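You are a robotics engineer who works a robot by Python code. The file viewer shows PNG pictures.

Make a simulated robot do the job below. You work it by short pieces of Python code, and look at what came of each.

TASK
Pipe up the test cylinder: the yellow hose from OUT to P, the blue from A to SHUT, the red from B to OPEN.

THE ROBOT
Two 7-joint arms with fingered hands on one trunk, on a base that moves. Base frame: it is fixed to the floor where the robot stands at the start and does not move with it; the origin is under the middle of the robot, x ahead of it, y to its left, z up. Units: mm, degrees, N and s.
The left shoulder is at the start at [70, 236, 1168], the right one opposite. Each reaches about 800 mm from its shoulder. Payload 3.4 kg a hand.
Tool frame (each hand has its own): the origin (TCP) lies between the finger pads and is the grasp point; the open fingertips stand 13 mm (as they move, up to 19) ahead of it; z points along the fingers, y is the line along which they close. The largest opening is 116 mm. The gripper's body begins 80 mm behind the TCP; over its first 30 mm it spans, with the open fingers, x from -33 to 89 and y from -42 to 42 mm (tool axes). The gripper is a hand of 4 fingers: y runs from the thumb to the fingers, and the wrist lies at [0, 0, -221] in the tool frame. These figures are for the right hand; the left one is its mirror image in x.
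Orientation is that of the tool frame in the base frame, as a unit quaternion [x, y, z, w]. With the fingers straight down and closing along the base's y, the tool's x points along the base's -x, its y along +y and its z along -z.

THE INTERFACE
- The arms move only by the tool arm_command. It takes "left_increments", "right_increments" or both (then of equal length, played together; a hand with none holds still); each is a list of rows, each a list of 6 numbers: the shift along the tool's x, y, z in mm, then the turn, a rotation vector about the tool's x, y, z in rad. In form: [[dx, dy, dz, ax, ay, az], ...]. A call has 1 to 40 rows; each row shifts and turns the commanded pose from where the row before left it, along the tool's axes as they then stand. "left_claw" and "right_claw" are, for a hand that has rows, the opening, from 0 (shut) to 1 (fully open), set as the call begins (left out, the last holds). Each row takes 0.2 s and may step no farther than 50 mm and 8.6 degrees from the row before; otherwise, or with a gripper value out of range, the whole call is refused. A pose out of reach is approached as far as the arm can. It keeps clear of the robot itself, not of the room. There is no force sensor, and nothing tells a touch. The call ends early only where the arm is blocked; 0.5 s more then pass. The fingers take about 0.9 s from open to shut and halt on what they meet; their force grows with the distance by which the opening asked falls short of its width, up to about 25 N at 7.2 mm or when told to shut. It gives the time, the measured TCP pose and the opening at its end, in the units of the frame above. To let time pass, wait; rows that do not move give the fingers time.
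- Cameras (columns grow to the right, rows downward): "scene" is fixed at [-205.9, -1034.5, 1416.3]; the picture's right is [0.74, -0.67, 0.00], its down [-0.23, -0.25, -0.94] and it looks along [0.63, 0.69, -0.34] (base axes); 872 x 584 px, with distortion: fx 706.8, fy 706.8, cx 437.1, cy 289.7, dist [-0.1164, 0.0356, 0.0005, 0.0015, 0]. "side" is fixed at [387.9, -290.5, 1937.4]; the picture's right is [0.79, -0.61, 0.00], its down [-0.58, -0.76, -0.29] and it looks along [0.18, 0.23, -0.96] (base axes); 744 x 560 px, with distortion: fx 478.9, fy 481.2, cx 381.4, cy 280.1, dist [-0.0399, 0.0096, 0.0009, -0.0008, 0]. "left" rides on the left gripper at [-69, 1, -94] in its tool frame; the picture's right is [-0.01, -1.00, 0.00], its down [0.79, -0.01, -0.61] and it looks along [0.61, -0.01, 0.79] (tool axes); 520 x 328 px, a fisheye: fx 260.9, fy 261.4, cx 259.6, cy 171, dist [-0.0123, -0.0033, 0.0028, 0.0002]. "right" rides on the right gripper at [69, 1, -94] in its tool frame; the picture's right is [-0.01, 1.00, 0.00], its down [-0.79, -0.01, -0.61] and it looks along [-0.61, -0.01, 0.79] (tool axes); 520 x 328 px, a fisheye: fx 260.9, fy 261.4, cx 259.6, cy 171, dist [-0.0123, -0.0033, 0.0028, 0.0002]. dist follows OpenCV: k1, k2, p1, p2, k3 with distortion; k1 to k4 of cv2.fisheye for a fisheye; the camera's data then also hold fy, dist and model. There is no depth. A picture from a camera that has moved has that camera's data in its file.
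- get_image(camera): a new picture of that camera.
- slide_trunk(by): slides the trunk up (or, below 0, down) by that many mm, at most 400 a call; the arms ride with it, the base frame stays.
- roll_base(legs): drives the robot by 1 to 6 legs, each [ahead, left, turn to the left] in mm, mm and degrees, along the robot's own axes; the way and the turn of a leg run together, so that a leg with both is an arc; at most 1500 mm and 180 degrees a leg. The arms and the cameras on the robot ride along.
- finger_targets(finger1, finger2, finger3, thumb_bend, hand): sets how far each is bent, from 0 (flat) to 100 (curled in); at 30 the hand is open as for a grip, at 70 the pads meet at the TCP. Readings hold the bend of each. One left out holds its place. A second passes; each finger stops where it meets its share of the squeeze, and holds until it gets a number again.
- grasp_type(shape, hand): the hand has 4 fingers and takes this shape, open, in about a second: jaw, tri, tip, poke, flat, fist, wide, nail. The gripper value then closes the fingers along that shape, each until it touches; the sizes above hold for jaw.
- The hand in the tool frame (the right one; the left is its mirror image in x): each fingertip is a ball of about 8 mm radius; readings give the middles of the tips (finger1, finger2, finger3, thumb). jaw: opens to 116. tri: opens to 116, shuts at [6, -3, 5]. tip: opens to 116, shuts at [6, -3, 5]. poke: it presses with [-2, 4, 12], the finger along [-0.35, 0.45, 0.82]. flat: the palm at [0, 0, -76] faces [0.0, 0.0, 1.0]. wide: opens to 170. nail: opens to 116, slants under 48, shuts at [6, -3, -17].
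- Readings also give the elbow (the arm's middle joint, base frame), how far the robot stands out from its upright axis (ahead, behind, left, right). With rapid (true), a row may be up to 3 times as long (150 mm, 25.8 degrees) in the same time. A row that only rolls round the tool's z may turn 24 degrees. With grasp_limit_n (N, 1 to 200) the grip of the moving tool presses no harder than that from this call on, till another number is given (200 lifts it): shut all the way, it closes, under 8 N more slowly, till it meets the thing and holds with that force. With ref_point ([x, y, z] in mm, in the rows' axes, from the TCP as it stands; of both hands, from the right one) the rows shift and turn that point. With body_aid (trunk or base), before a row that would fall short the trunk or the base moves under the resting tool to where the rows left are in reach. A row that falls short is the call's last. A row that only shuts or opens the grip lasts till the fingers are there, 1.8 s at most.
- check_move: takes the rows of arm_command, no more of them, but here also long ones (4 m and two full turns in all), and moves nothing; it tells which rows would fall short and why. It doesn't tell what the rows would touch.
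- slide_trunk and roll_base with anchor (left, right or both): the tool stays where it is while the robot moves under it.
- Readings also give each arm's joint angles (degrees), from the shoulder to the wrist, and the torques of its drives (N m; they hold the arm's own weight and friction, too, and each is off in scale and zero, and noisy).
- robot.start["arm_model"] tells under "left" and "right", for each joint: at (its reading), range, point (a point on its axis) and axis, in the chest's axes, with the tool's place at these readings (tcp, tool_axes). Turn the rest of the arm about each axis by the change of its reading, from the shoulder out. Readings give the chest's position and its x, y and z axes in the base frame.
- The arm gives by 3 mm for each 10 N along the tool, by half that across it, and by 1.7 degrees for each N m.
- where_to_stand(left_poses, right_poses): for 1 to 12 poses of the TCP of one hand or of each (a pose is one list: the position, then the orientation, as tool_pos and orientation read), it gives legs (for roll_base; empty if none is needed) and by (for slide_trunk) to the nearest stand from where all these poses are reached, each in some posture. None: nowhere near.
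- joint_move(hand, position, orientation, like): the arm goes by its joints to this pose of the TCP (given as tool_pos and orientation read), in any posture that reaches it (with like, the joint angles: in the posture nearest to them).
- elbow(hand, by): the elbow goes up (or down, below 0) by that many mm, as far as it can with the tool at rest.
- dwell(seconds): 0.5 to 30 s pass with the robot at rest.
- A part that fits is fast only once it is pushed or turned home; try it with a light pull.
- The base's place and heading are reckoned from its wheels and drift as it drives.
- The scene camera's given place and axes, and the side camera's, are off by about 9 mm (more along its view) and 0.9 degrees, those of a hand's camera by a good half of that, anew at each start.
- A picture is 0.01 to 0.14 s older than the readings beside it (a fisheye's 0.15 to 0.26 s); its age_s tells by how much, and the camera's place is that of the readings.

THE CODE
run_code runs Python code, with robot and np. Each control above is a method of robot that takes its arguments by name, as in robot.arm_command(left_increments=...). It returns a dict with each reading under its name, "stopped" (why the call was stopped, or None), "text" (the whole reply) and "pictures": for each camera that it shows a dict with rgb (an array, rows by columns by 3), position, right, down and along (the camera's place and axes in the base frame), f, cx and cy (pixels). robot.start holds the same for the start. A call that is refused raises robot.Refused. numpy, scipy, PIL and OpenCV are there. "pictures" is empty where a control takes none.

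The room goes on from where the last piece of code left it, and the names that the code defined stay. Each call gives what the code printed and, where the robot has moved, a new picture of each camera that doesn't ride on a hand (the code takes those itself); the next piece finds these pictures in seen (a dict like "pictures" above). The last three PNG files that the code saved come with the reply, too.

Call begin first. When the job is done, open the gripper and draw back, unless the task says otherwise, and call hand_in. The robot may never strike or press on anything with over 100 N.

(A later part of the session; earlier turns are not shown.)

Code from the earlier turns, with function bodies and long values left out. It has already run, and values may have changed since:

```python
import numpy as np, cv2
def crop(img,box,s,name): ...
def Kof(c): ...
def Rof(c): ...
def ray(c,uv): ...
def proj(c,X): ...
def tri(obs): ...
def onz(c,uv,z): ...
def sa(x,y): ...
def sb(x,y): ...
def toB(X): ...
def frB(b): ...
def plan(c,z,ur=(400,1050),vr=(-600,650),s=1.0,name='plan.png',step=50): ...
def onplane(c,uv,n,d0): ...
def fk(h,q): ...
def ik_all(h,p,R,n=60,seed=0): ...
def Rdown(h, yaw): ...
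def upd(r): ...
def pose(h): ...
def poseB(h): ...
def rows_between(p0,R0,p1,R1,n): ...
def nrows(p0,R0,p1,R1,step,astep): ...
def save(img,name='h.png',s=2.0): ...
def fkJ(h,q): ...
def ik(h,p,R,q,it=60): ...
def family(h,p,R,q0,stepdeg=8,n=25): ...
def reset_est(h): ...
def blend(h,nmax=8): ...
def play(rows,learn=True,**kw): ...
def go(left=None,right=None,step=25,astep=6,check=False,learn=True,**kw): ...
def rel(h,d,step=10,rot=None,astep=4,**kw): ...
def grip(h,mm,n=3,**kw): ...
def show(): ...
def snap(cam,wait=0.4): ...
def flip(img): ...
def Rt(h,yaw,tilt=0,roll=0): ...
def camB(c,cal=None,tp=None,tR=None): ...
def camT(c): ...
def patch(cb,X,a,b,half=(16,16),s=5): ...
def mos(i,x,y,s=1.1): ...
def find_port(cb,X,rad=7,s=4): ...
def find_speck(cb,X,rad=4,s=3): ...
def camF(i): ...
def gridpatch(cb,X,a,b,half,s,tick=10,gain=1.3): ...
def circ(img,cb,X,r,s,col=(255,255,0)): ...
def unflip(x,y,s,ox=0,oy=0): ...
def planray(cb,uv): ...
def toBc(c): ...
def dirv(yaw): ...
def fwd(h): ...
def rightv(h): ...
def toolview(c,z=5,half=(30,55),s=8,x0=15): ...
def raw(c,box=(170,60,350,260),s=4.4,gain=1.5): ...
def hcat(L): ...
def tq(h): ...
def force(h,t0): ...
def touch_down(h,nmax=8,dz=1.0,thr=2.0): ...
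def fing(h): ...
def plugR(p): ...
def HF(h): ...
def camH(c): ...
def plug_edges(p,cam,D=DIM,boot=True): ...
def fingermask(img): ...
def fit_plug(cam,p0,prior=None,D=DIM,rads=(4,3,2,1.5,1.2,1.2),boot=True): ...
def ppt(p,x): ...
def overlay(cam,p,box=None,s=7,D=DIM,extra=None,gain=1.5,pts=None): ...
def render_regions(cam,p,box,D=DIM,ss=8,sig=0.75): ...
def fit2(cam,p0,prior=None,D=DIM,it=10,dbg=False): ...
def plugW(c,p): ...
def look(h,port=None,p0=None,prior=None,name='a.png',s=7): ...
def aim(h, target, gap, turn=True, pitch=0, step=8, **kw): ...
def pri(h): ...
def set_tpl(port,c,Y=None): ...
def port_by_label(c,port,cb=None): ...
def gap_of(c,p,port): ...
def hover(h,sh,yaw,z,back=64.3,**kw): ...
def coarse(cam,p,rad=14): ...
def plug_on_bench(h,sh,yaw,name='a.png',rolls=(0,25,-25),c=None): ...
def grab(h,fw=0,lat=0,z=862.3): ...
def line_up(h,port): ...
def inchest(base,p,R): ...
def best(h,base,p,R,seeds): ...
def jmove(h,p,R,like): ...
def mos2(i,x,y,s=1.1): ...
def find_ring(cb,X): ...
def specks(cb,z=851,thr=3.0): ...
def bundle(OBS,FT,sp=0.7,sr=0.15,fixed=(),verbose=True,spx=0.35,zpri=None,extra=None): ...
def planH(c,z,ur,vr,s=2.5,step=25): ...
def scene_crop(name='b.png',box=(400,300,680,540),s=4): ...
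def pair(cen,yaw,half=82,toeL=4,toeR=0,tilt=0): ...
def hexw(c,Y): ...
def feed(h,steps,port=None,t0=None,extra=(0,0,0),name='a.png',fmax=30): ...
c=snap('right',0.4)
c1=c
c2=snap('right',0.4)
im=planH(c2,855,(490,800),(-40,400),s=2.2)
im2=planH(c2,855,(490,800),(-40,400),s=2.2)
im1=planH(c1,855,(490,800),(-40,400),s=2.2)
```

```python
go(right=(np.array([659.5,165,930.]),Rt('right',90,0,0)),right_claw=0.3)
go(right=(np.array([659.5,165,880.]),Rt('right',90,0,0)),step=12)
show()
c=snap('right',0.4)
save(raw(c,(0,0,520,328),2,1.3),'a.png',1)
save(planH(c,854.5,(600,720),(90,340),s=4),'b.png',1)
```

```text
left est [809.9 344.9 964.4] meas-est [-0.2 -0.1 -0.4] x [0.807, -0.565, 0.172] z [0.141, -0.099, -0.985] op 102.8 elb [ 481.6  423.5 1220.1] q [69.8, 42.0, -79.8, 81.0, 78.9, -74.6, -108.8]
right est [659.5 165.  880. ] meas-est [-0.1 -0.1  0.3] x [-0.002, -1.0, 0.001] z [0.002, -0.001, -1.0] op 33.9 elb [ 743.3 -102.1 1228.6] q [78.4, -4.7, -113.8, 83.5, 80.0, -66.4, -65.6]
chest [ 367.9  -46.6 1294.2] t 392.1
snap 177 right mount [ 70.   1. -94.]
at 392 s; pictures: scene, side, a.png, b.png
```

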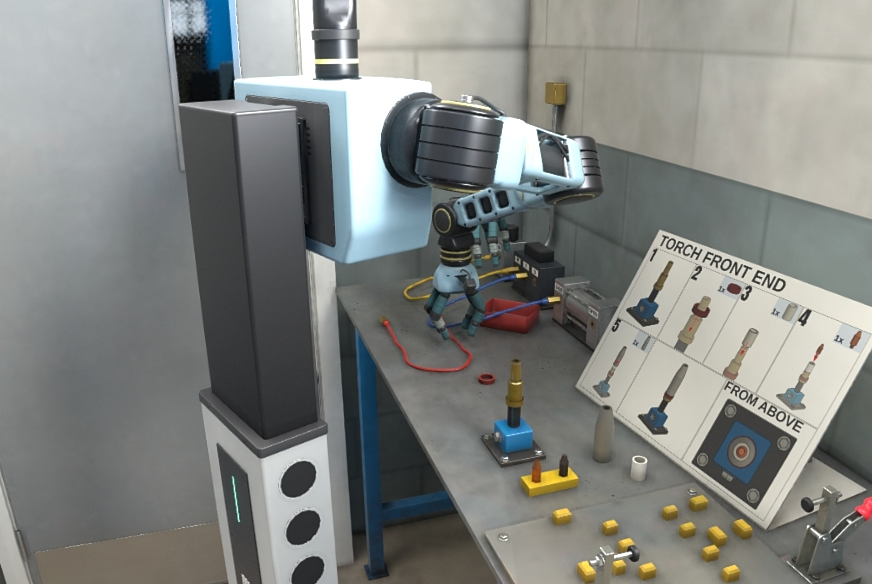

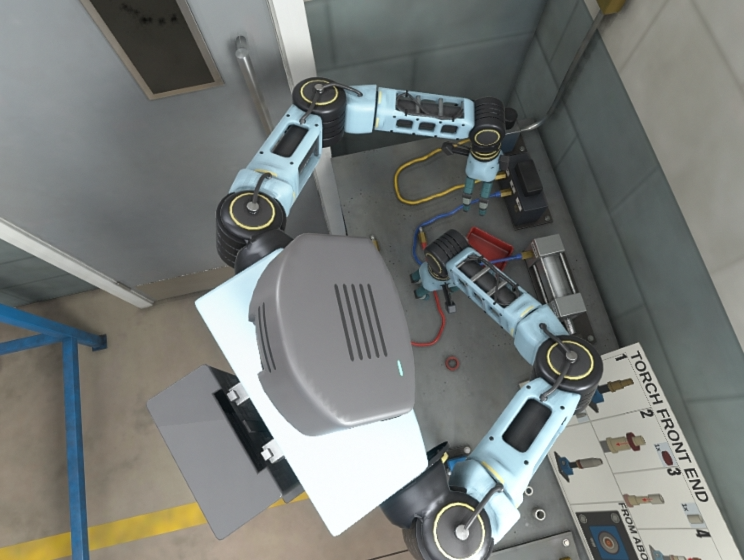

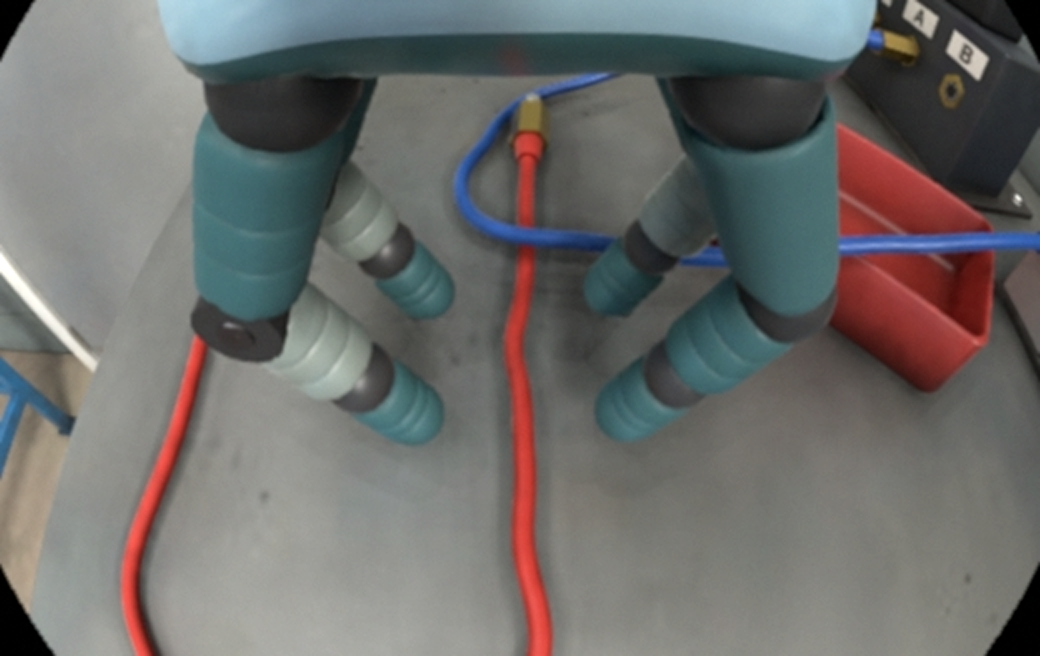

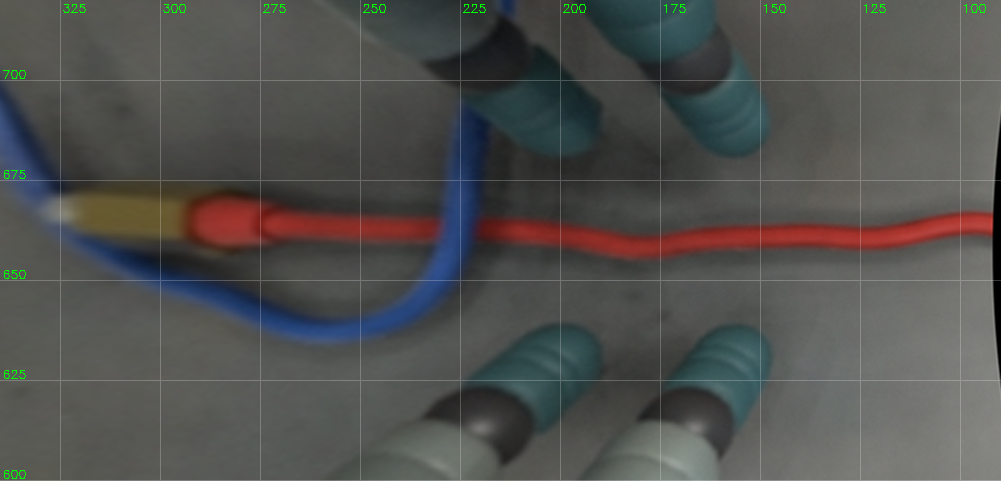

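```python
go(right=(np.array([660,161,870.]),Rt('right',90,0,0)),step=6,right_claw=0.2)
go(right=(np.array([660,161,862.5]),Rt('right',90,0,0)),step=3,learn=False)
show()
grip('right',0,n=5,learn=False,grasp_limit_n=200)
rel('right',(0,0,10),step=4,learn=False)
show(); fing('right')
c=snap('right',0.4)
save(raw(c,(0,0,520,328),2,1.3),'a.png',1)
```

```text
left est [809.9 344.9 964.3] meas-est [-0.1 -0.2 -0.2] x [0.807, -0.565, 0.172] z [0.141, -0.099, -0.985] op 102.8 elb [ 481.6  423.5 1220.1] q [69.8, 42.0, -79.8, 81.0, 78.9, -74.6, -108.8]
right est [660.  161.  862.5] meas-est [-0.7 -1.7  1.8] x [-0.004, -1.0, 0.001] z [0.002, -0.001, -1.0] op 23.2 elb [ 742.  -105.6 1219. ] q [76.6, -4.6, -115.1, 82.3, 78.6, -65.0, -65.9]
chest [ 367.8  -46.7 1294.3] t 394.0
left est [809.9 344.9 964.3] meas-est [-0.2  0.  -0.2] x [0.807, -0.565, 0.172] z [0.141, -0.099, -0.985] op 102.8 elb [ 481.6  423.5 1220.1] q [69.8, 42.1, -79.8, 81.0, 78.9, -74.6, -108.8]
right est [660.  161.  872.5] meas-est [ 1.4 -0.3  0.5] x [-0.002, -1.0, -0.002] z [0.001, 0.002, -1.0] op 0.0 elb [ 743.8 -102.9 1222.5] q [77.6, -4.1, -114.3, 83.6, 78.9, -65.8, -65.5]
chest [ 368.3  -45.4 1294.1] t 396.8
right 0.0 [[18.3, 6.2, 5.7], [-19.1, 5.6, 4.8], [-18.6, -6.3, 5.0], [18.5, -4.7, 4.7]] [71.0, 71.0, 71.0, 70.0]
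snap 178 right mount [ 68.7   2.2 -94.8]
at 397 s; pictures: scene, side, a.png
```

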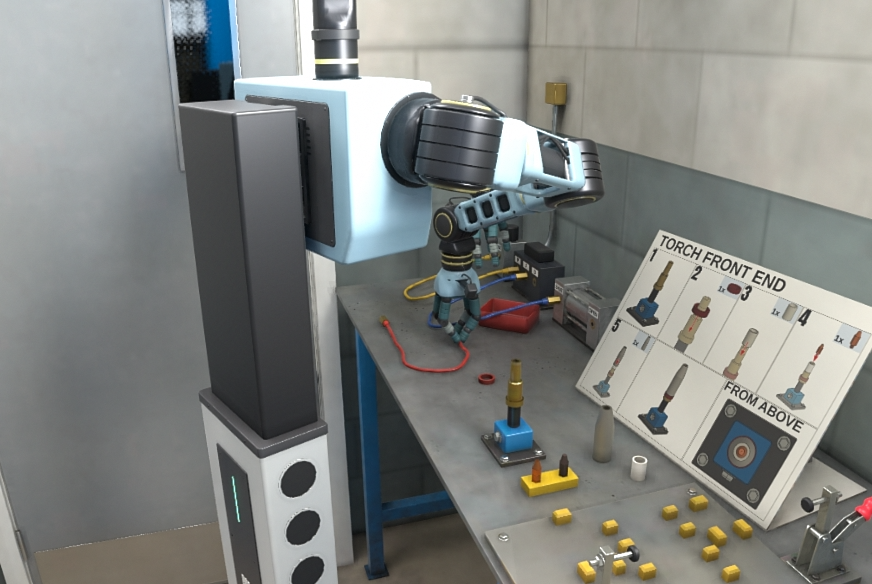

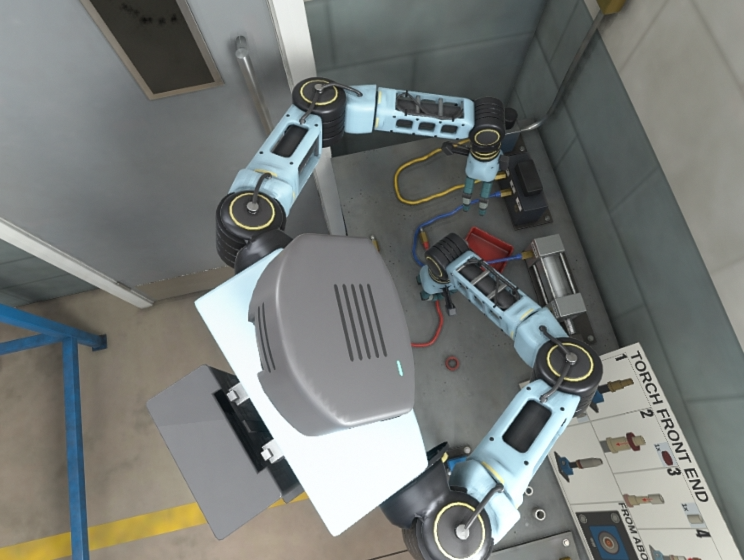

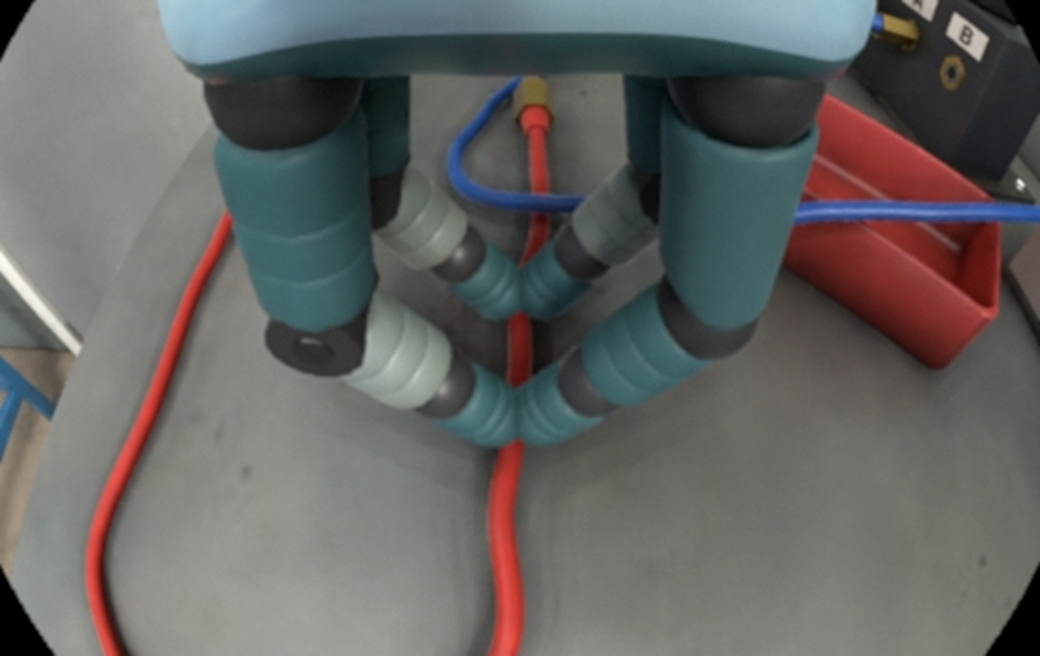

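```python
ca=c
rel('right',(0,0,15),step=5,learn=False)
fing('right')
c=snap('right',0.4)
save(hcat([raw(ca,(160,20,360,328),3,1.3),raw(c,(160,20,360,328),3,1.3)]),'a.png',1)
scene_crop('b.png',(370,280,520,390),7)
```

```text
right 0.0 [[18.3, 6.2, 5.7], [-19.1, 5.6, 4.8], [-18.6, -6.3, 5.0], [18.5, -4.7, 4.7]] [71.0, 71.0, 71.0, 70.0]
snap 179 right mount [ 69.9   0.6 -93.8]
at 398 s; pictures: scene, side, a.png, b.png
```

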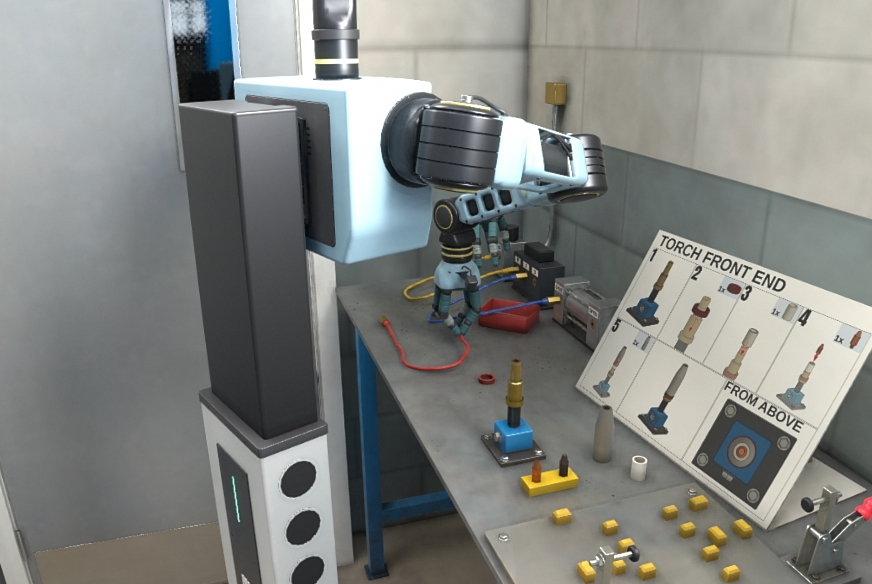

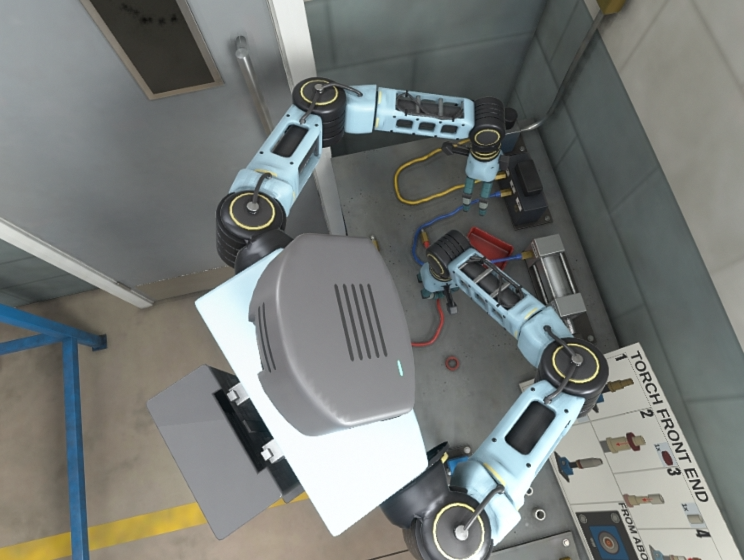

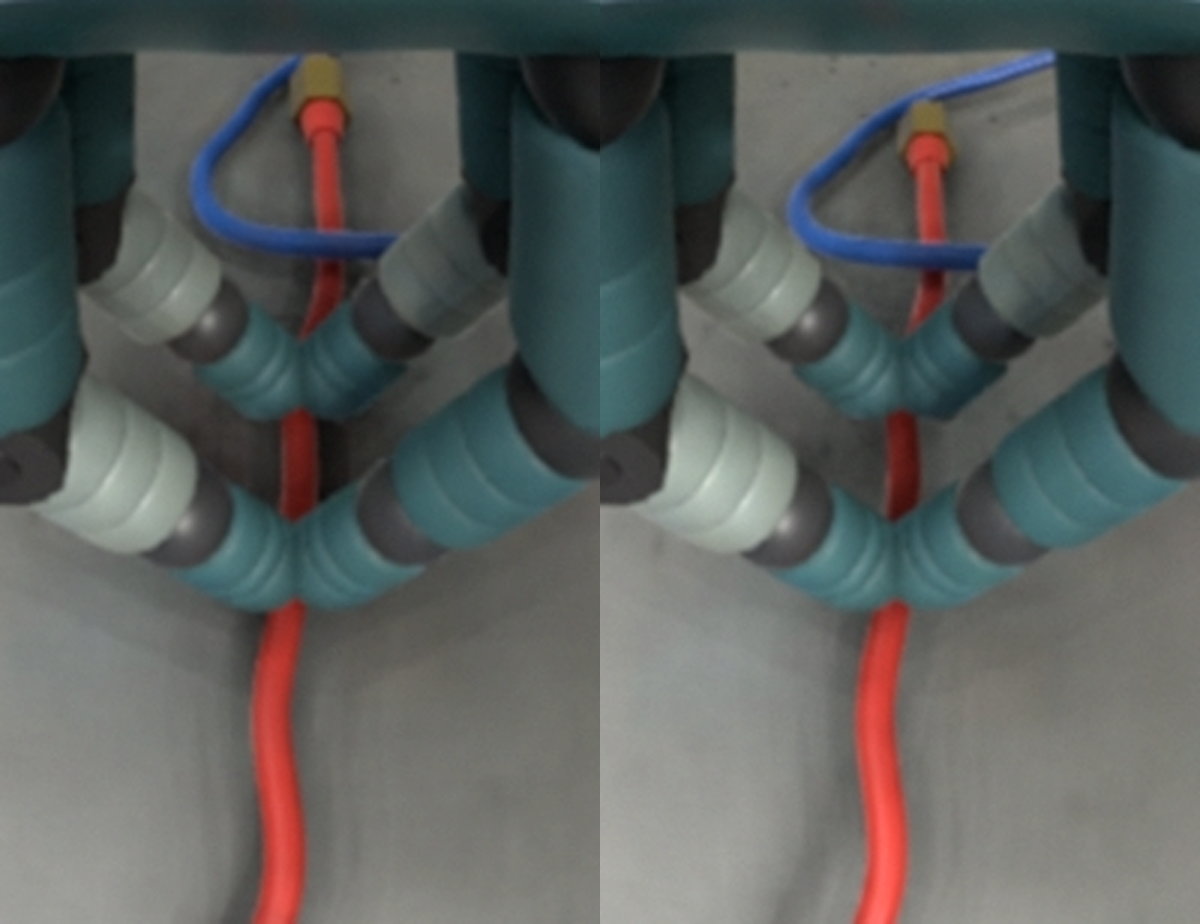

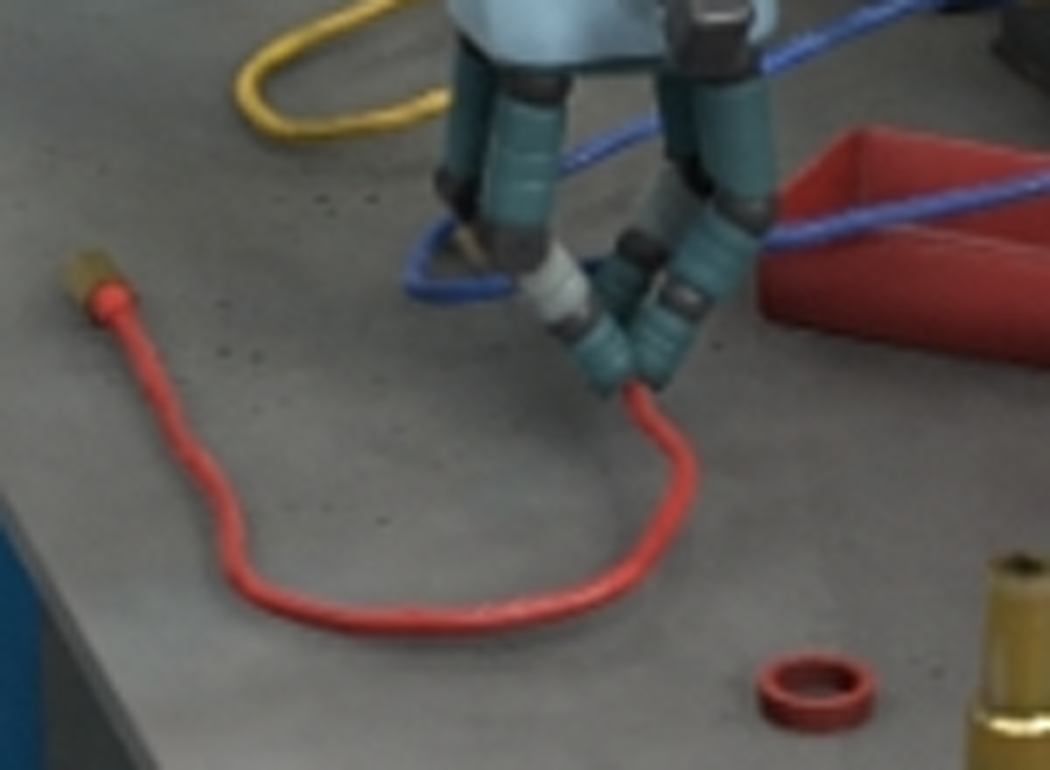

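```python
go(right=(np.array([666,106,897.]),Rt('right',90,0,0)),step=8,learn=False)
fing('right')
c=snap('right',0.4)
save(raw(c,(0,0,520,328),2,1.3),'a.png',1)
scene_crop('b.png',(370,280,540,410),6)
```

```text
right 0.0 [[18.3, 6.2, 5.7], [-19.1, 5.6, 4.8], [-18.6, -6.3, 5.0], [18.5, -4.7, 4.7]] [71.0, 71.0, 71.0, 70.0]
snap 181 right mount [ 69.3   0.4 -94.2]
at 400 s; pictures: scene, side, a.png, b.png
```

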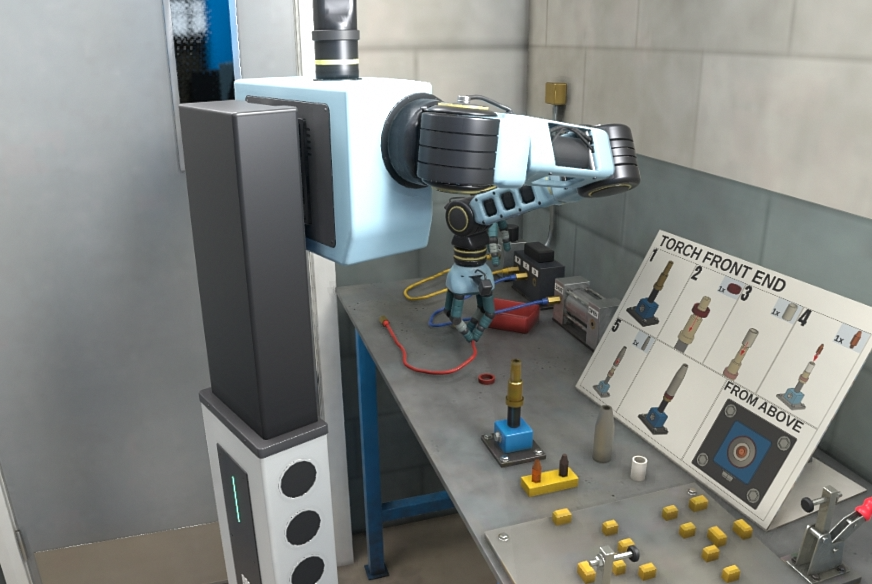

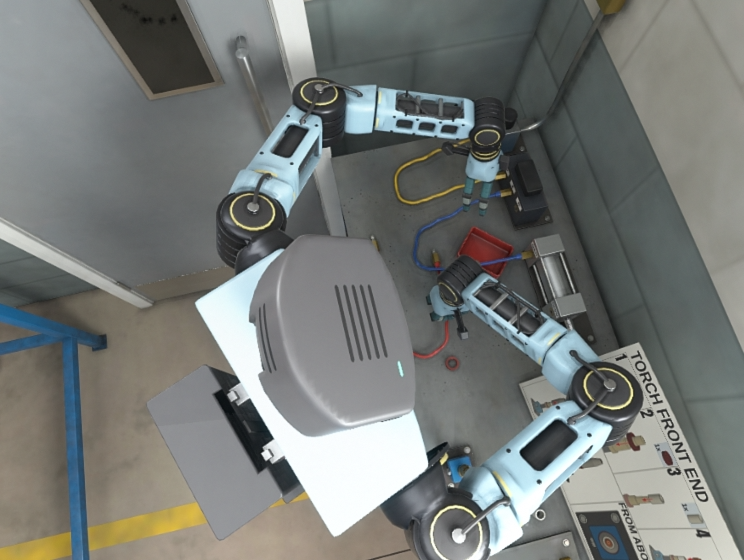

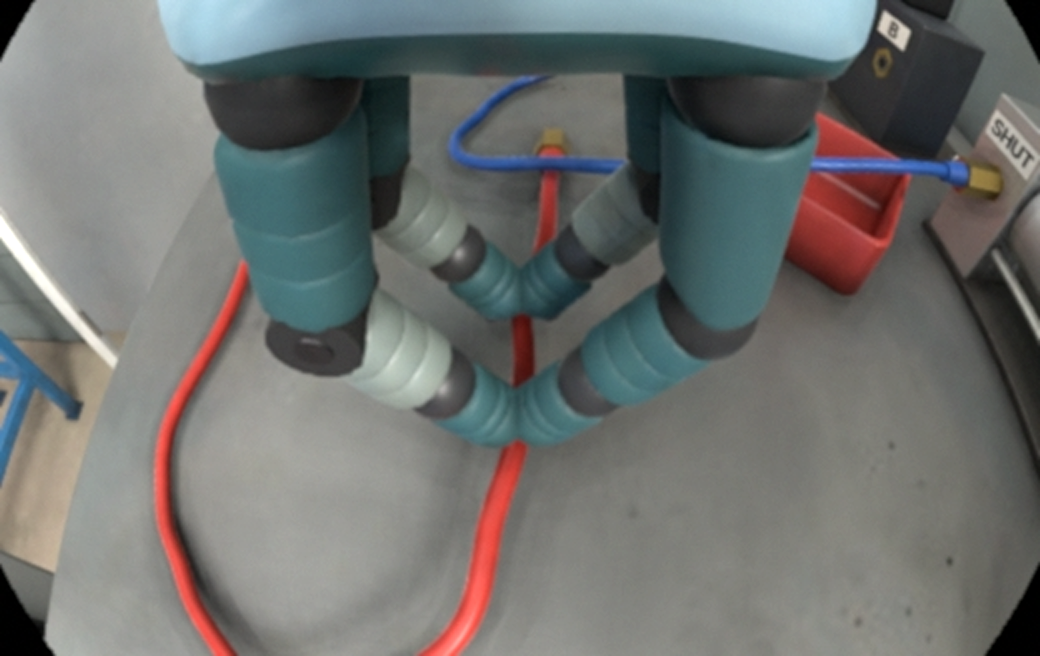

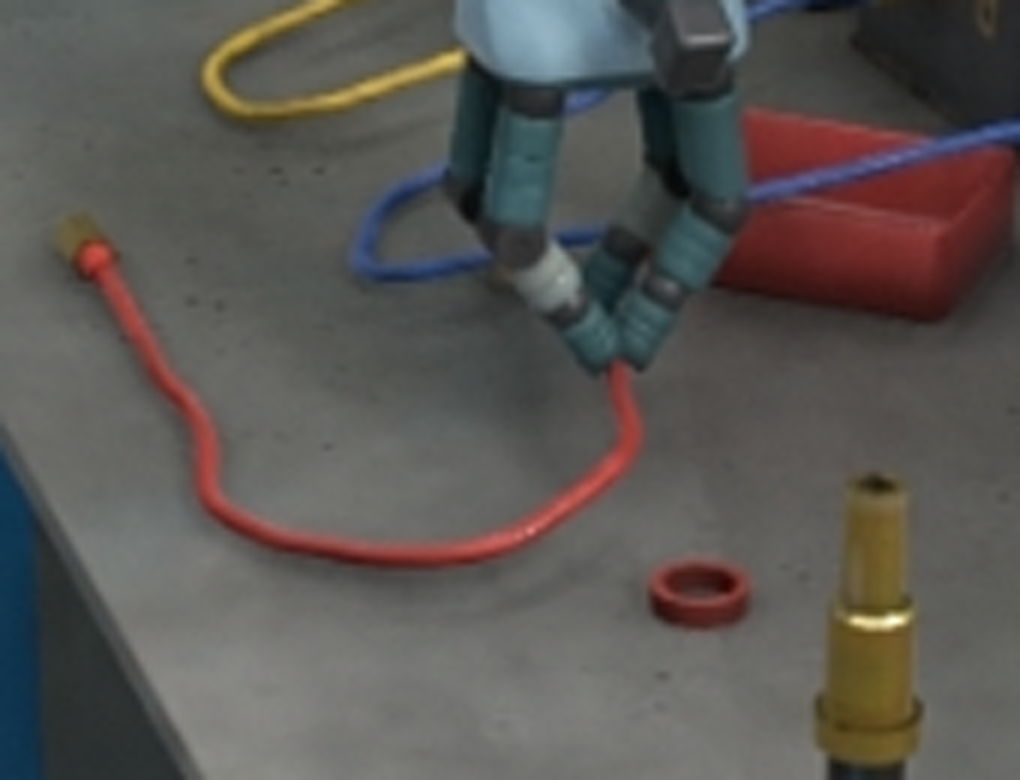

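```python
go(right=(np.array([674,76,900.]),Rt('right',90,0,0)),step=6,learn=False)
ca=snap('right',0.4)
go(right=(np.array([682,44,902.]),Rt('right',90,0,0)),step=6,learn=False)
fing('right')
c=snap('right',0.4)
save(hcat([raw(ca,(60,20,420,328),2,1.3),raw(c,(60,20,420,328),2,1.3)]),'a.png',1)
scene_crop('b.png',(370,280,540,410),6)
show()
```

```text
snap 183 right mount [ 69.6   2.1 -94.1]
right 0.0 [[18.3, 6.2, 5.7], [-19.1, 5.6, 4.8], [-18.6, -6.3, 5.0], [18.5, -4.7, 4.7]] [71.0, 71.0, 71.0, 70.0]
snap 184 right mount [ 68.3   1.7 -94.6]
left est [809.9 344.9 964.3] meas-est [ 0.9 -0.9  0.3] x [0.807, -0.565, 0.172] z [0.141, -0.099, -0.985] op 102.8 elb [ 478.1  426.7 1222.6] q [69.8, 42.1, -79.8, 81.0, 79.0, -74.7, -108.8]
right est [682.  44. 902.] meas-est [-0.7 -0.8  0.5] x [-0.002, -1.0, -0.002] z [0.001, 0.002, -1.0] op 0.0 elb [ 788.2 -207.2 1262. ] q [86.2, 19.3, -118.2, 113.0, 73.6, -64.6, -60.0]
chest [ 368.3  -45.8 1293.2] t 403.6
at 404 s; pictures: scene, side, a.png, b.png
```

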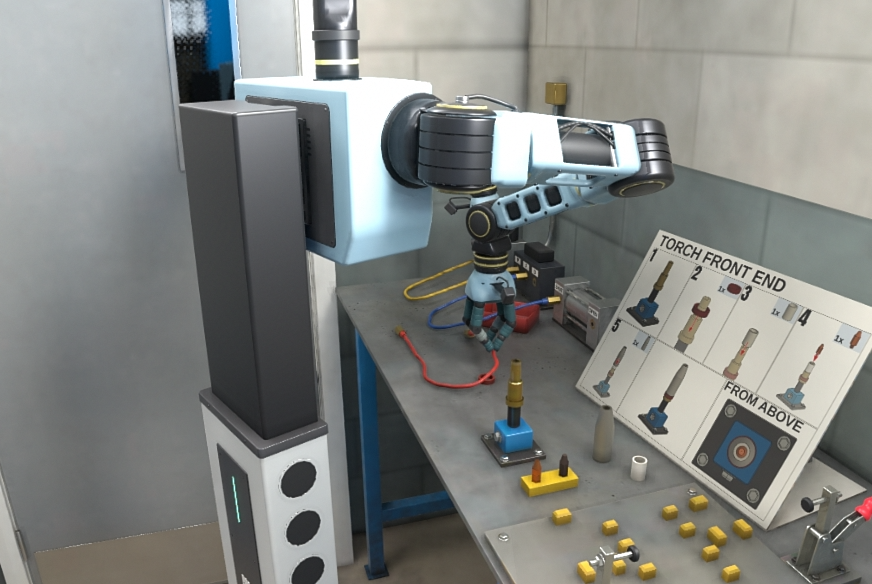

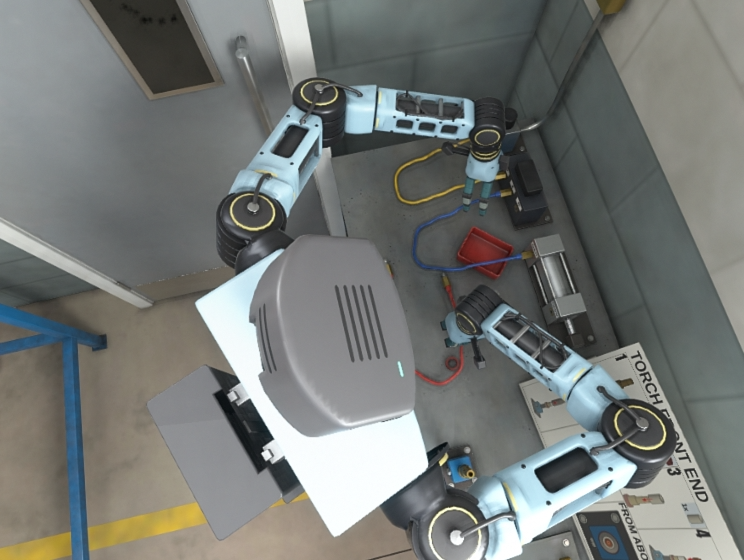

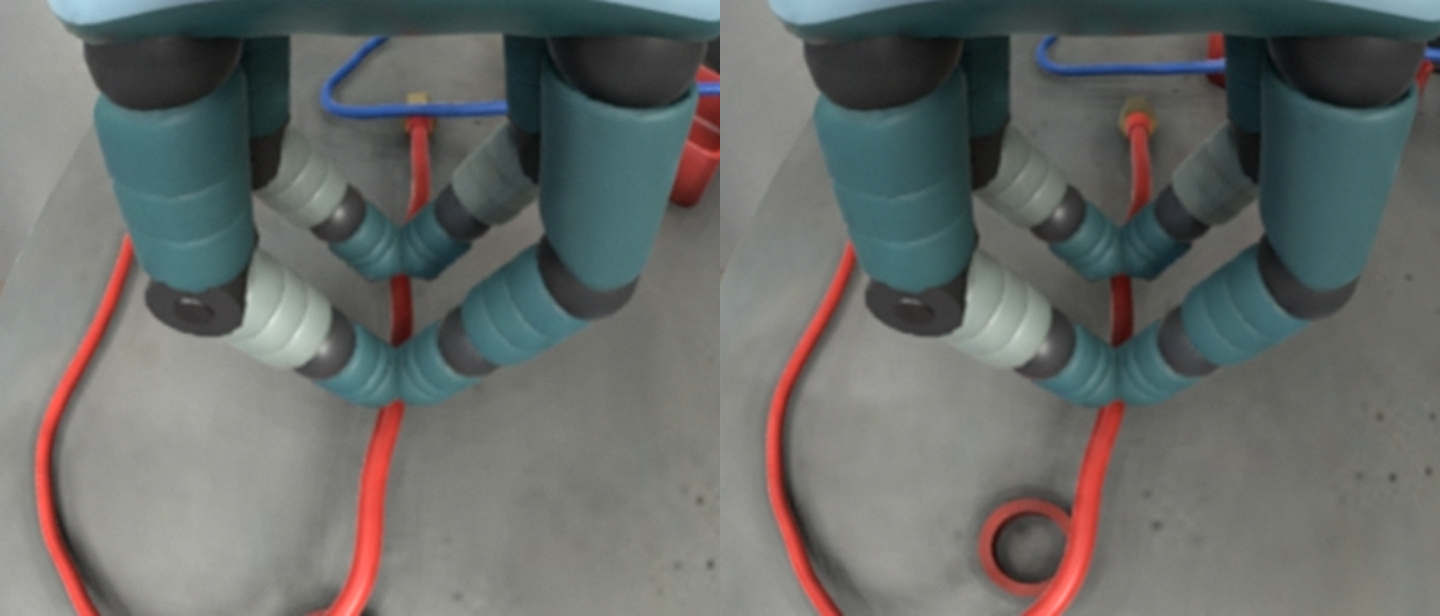

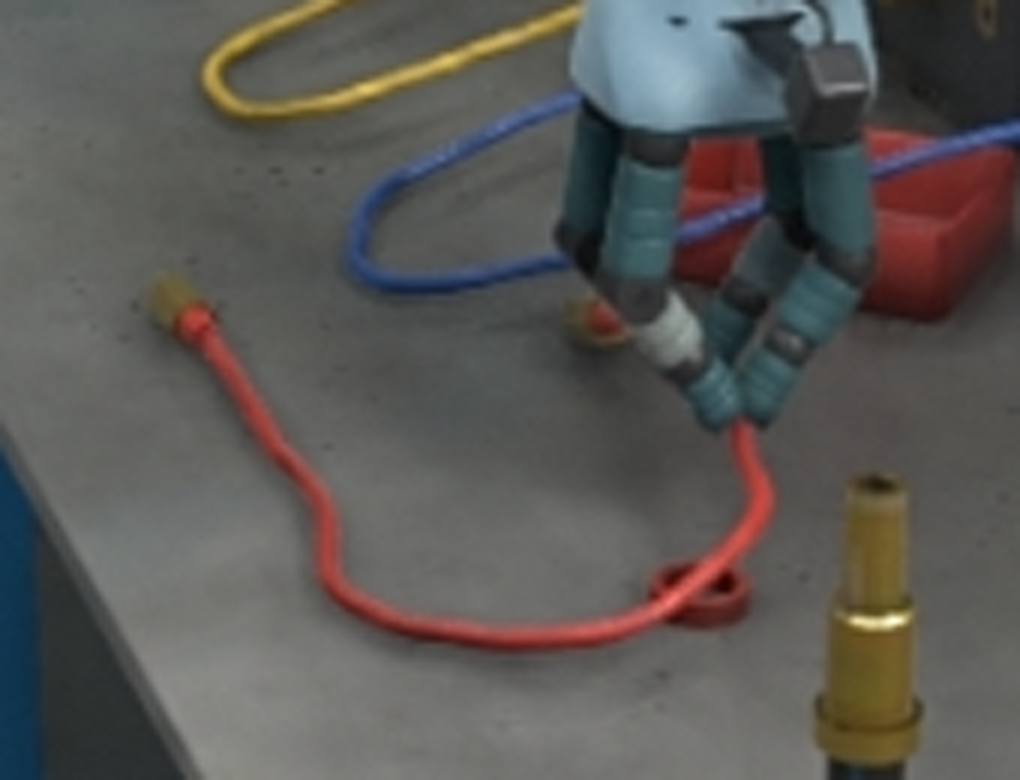

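```python
go(right=(np.array([690,34,915.]),Rt('right',55,0,0)),step=6,astep=4,learn=False)
ca=snap('right',0.4)
save(raw(ca,(0,0,520,328),2,1.3),'a.png',1)
scene_crop('b.png',(370,280,570,420),5)
show()
```

```text
snap 186 right mount [ 69.    1.6 -95.9]
left est [809.9 344.9 964.3] meas-est [ 1.  -0.9  0.3] x [0.807, -0.565, 0.172] z [0.141, -0.099, -0.985] op 102.8 elb [ 478.5  422.8 1221.6] q [69.6, 42.0, -79.8, 80.8, 78.9, -74.4, -108.9]
right est [690.  34. 915.] meas-est [-1.  -2.  -1.2] x [-0.569, -0.822, 0.002] z [-0.002, -0.001, -1.0] op 0.0 elb [ 787.5 -230.2 1257.9] q [84.5, 23.8, -114.9, 115.0, 72.9, -67.9, -28.0]
chest [ 367.5  -46.4 1295.5] t 406.2
at 406 s; pictures: scene, side, a.png, b.png
```

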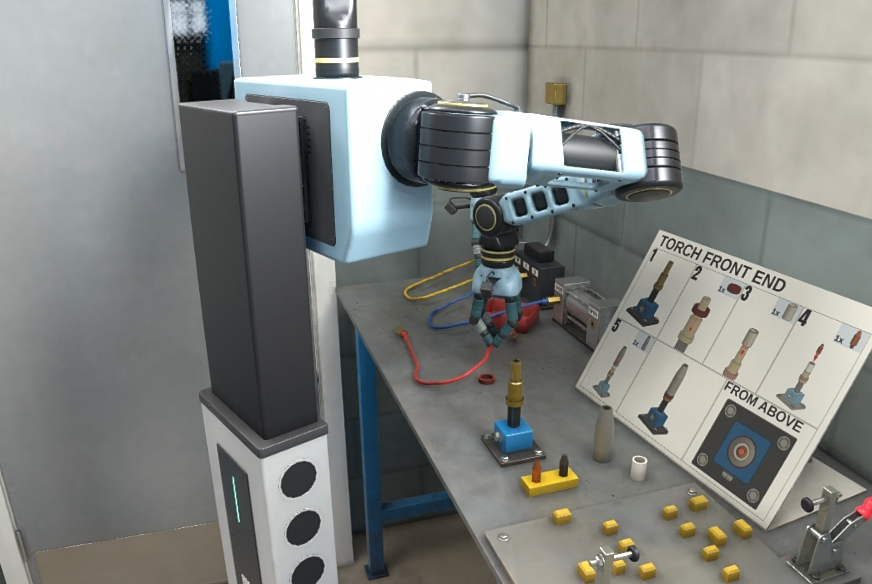

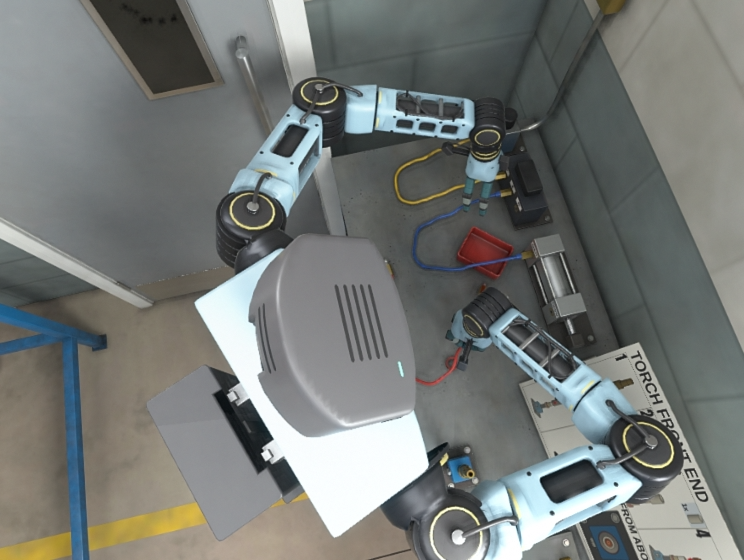

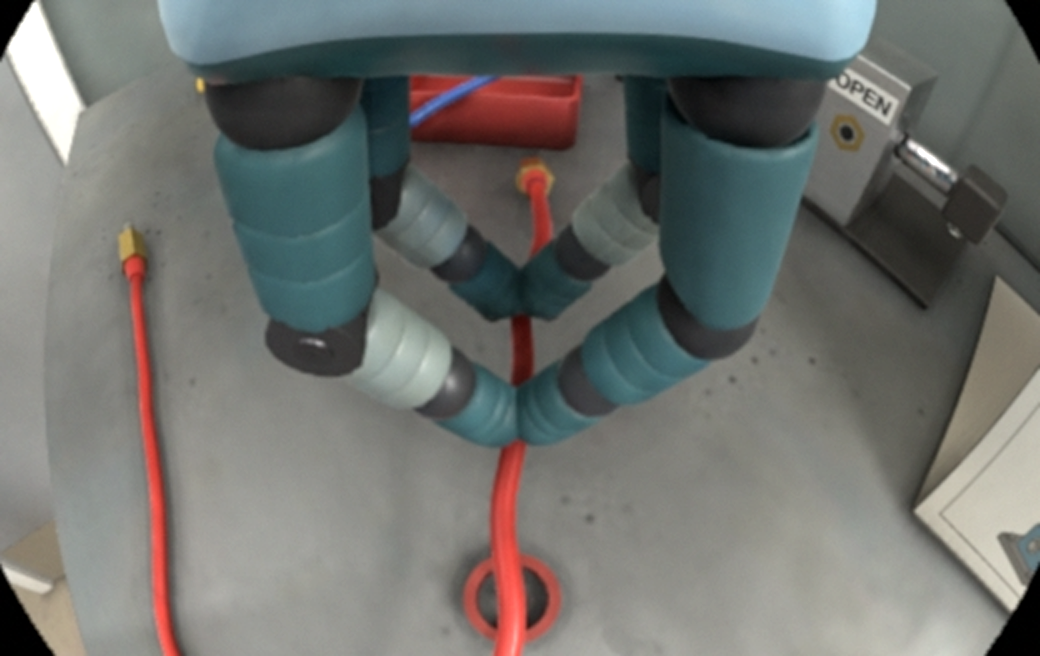

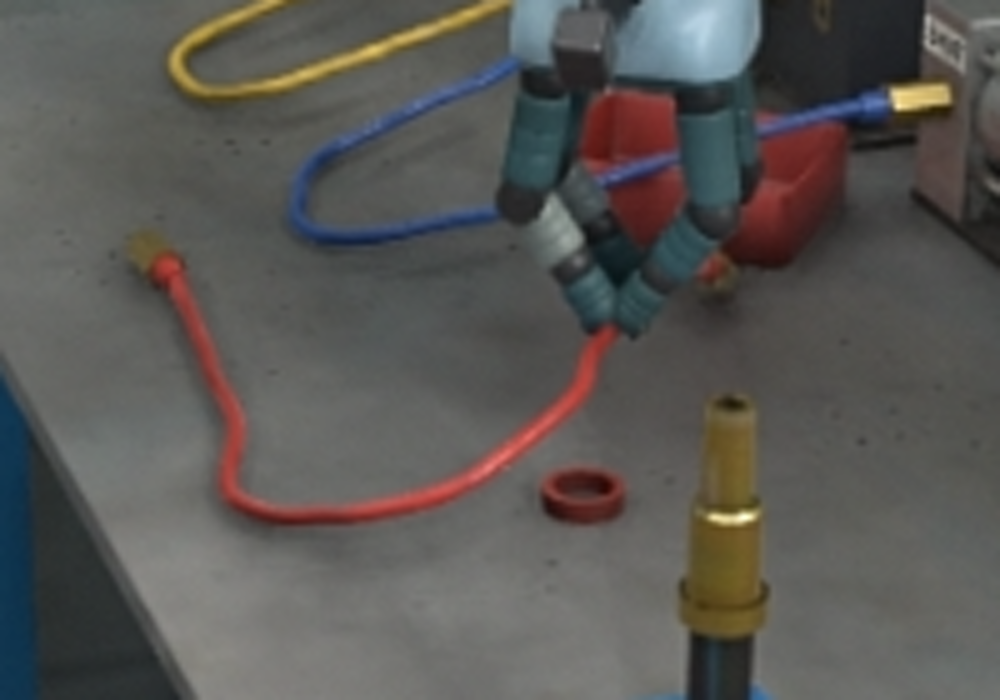

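```python
go(right=(np.array([702,46,915.]),Rt('right',32,0,0)),step=6,astep=4,learn=False)
go(right=(np.array([712,62,900.]),Rt('right',24,0,0)),step=6,astep=4,learn=False)
ca=snap('right',0.4)
save(raw(ca,(0,0,520,328),2,1.3),'a.png',1)
scene_crop('b.png',(370,280,570,420),5)
show()
```

```text
snap 188 right mount [ 69.3   1.4 -94.5]
left est [809.9 344.9 964.3] meas-est [ 1.  -0.9  0.3] x [0.807, -0.565, 0.172] z [0.141, -0.099, -0.985] op 102.8 elb [ 480.5  426.  1222.1] q [69.8, 42.1, -79.8, 81.0, 79.0, -74.7, -108.8]
right est [712.  62. 900.] meas-est [-0.3 -1.4 -0.8] x [-0.913, -0.409, -0.002] z [0.0, 0.004, -1.0] op 0.0 elb [ 785.6 -211.9 1243. ] q [80.7, 20.3, -111.8, 105.4, 73.6, -68.4, -2.6]
chest [ 368.7  -46.8 1294.8] t 409.3
at 410 s; pictures: scene, side, a.png, b.png
```

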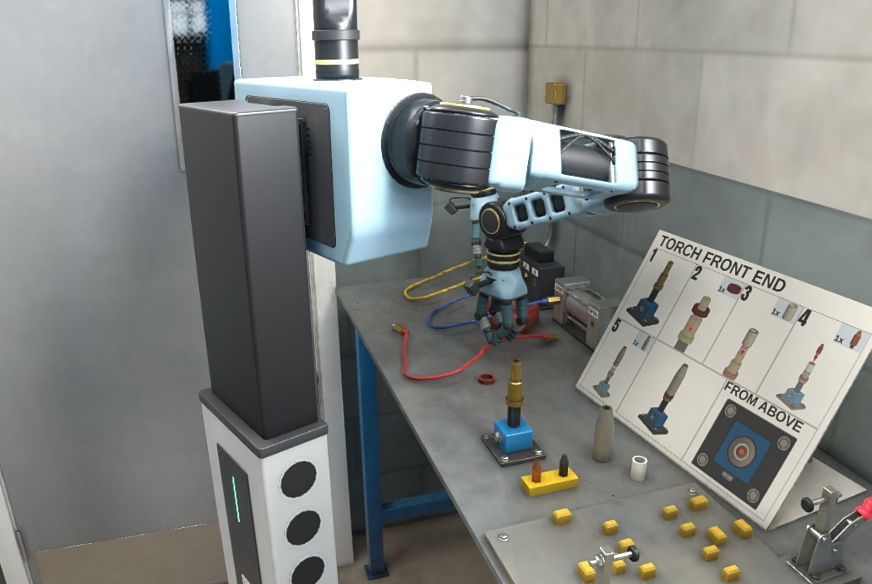

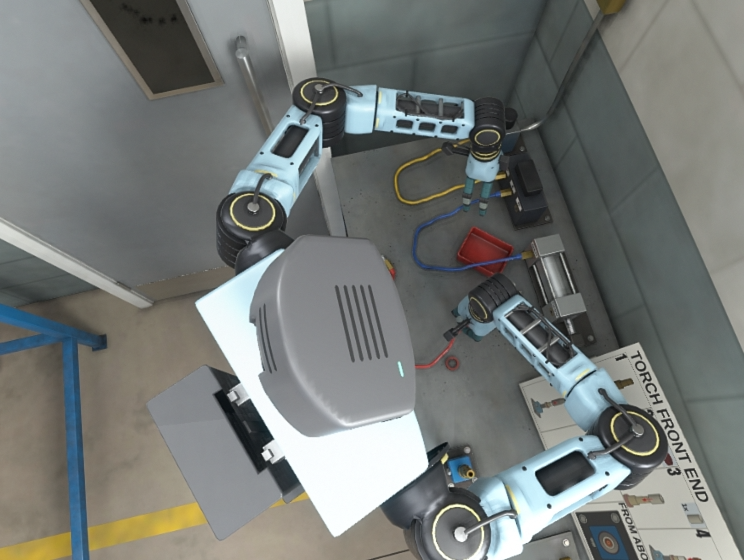

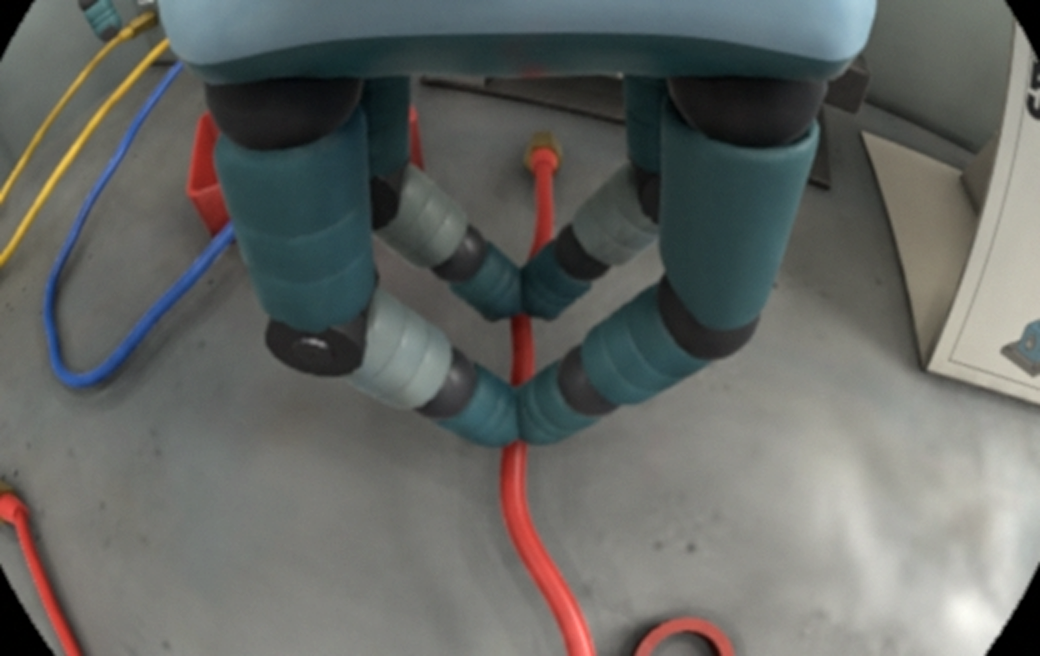

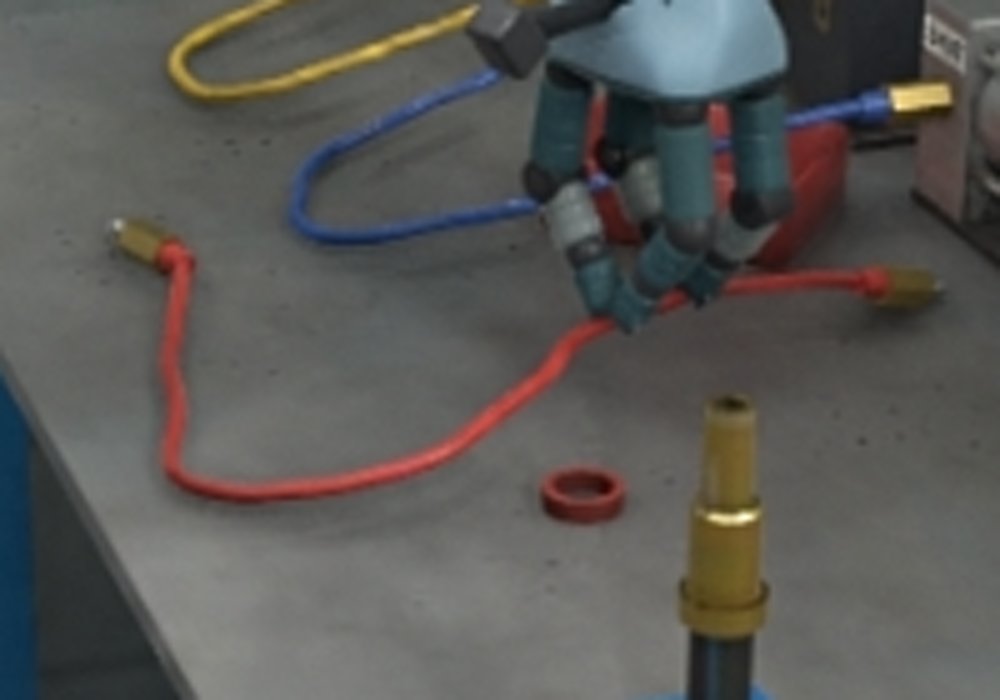

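```python
plan(seen['scene'],857,(480,900),(-60,340),2.2,'a.png',step=25)
cl=snap('left',0.2)
save(raw(cl,(0,0,520,328),2,1.3),'b.png',1)
```

```text
snap 190 left mount [-70.6   0.4 -93.2]
at 410 s; pictures: a.png, b.png
```

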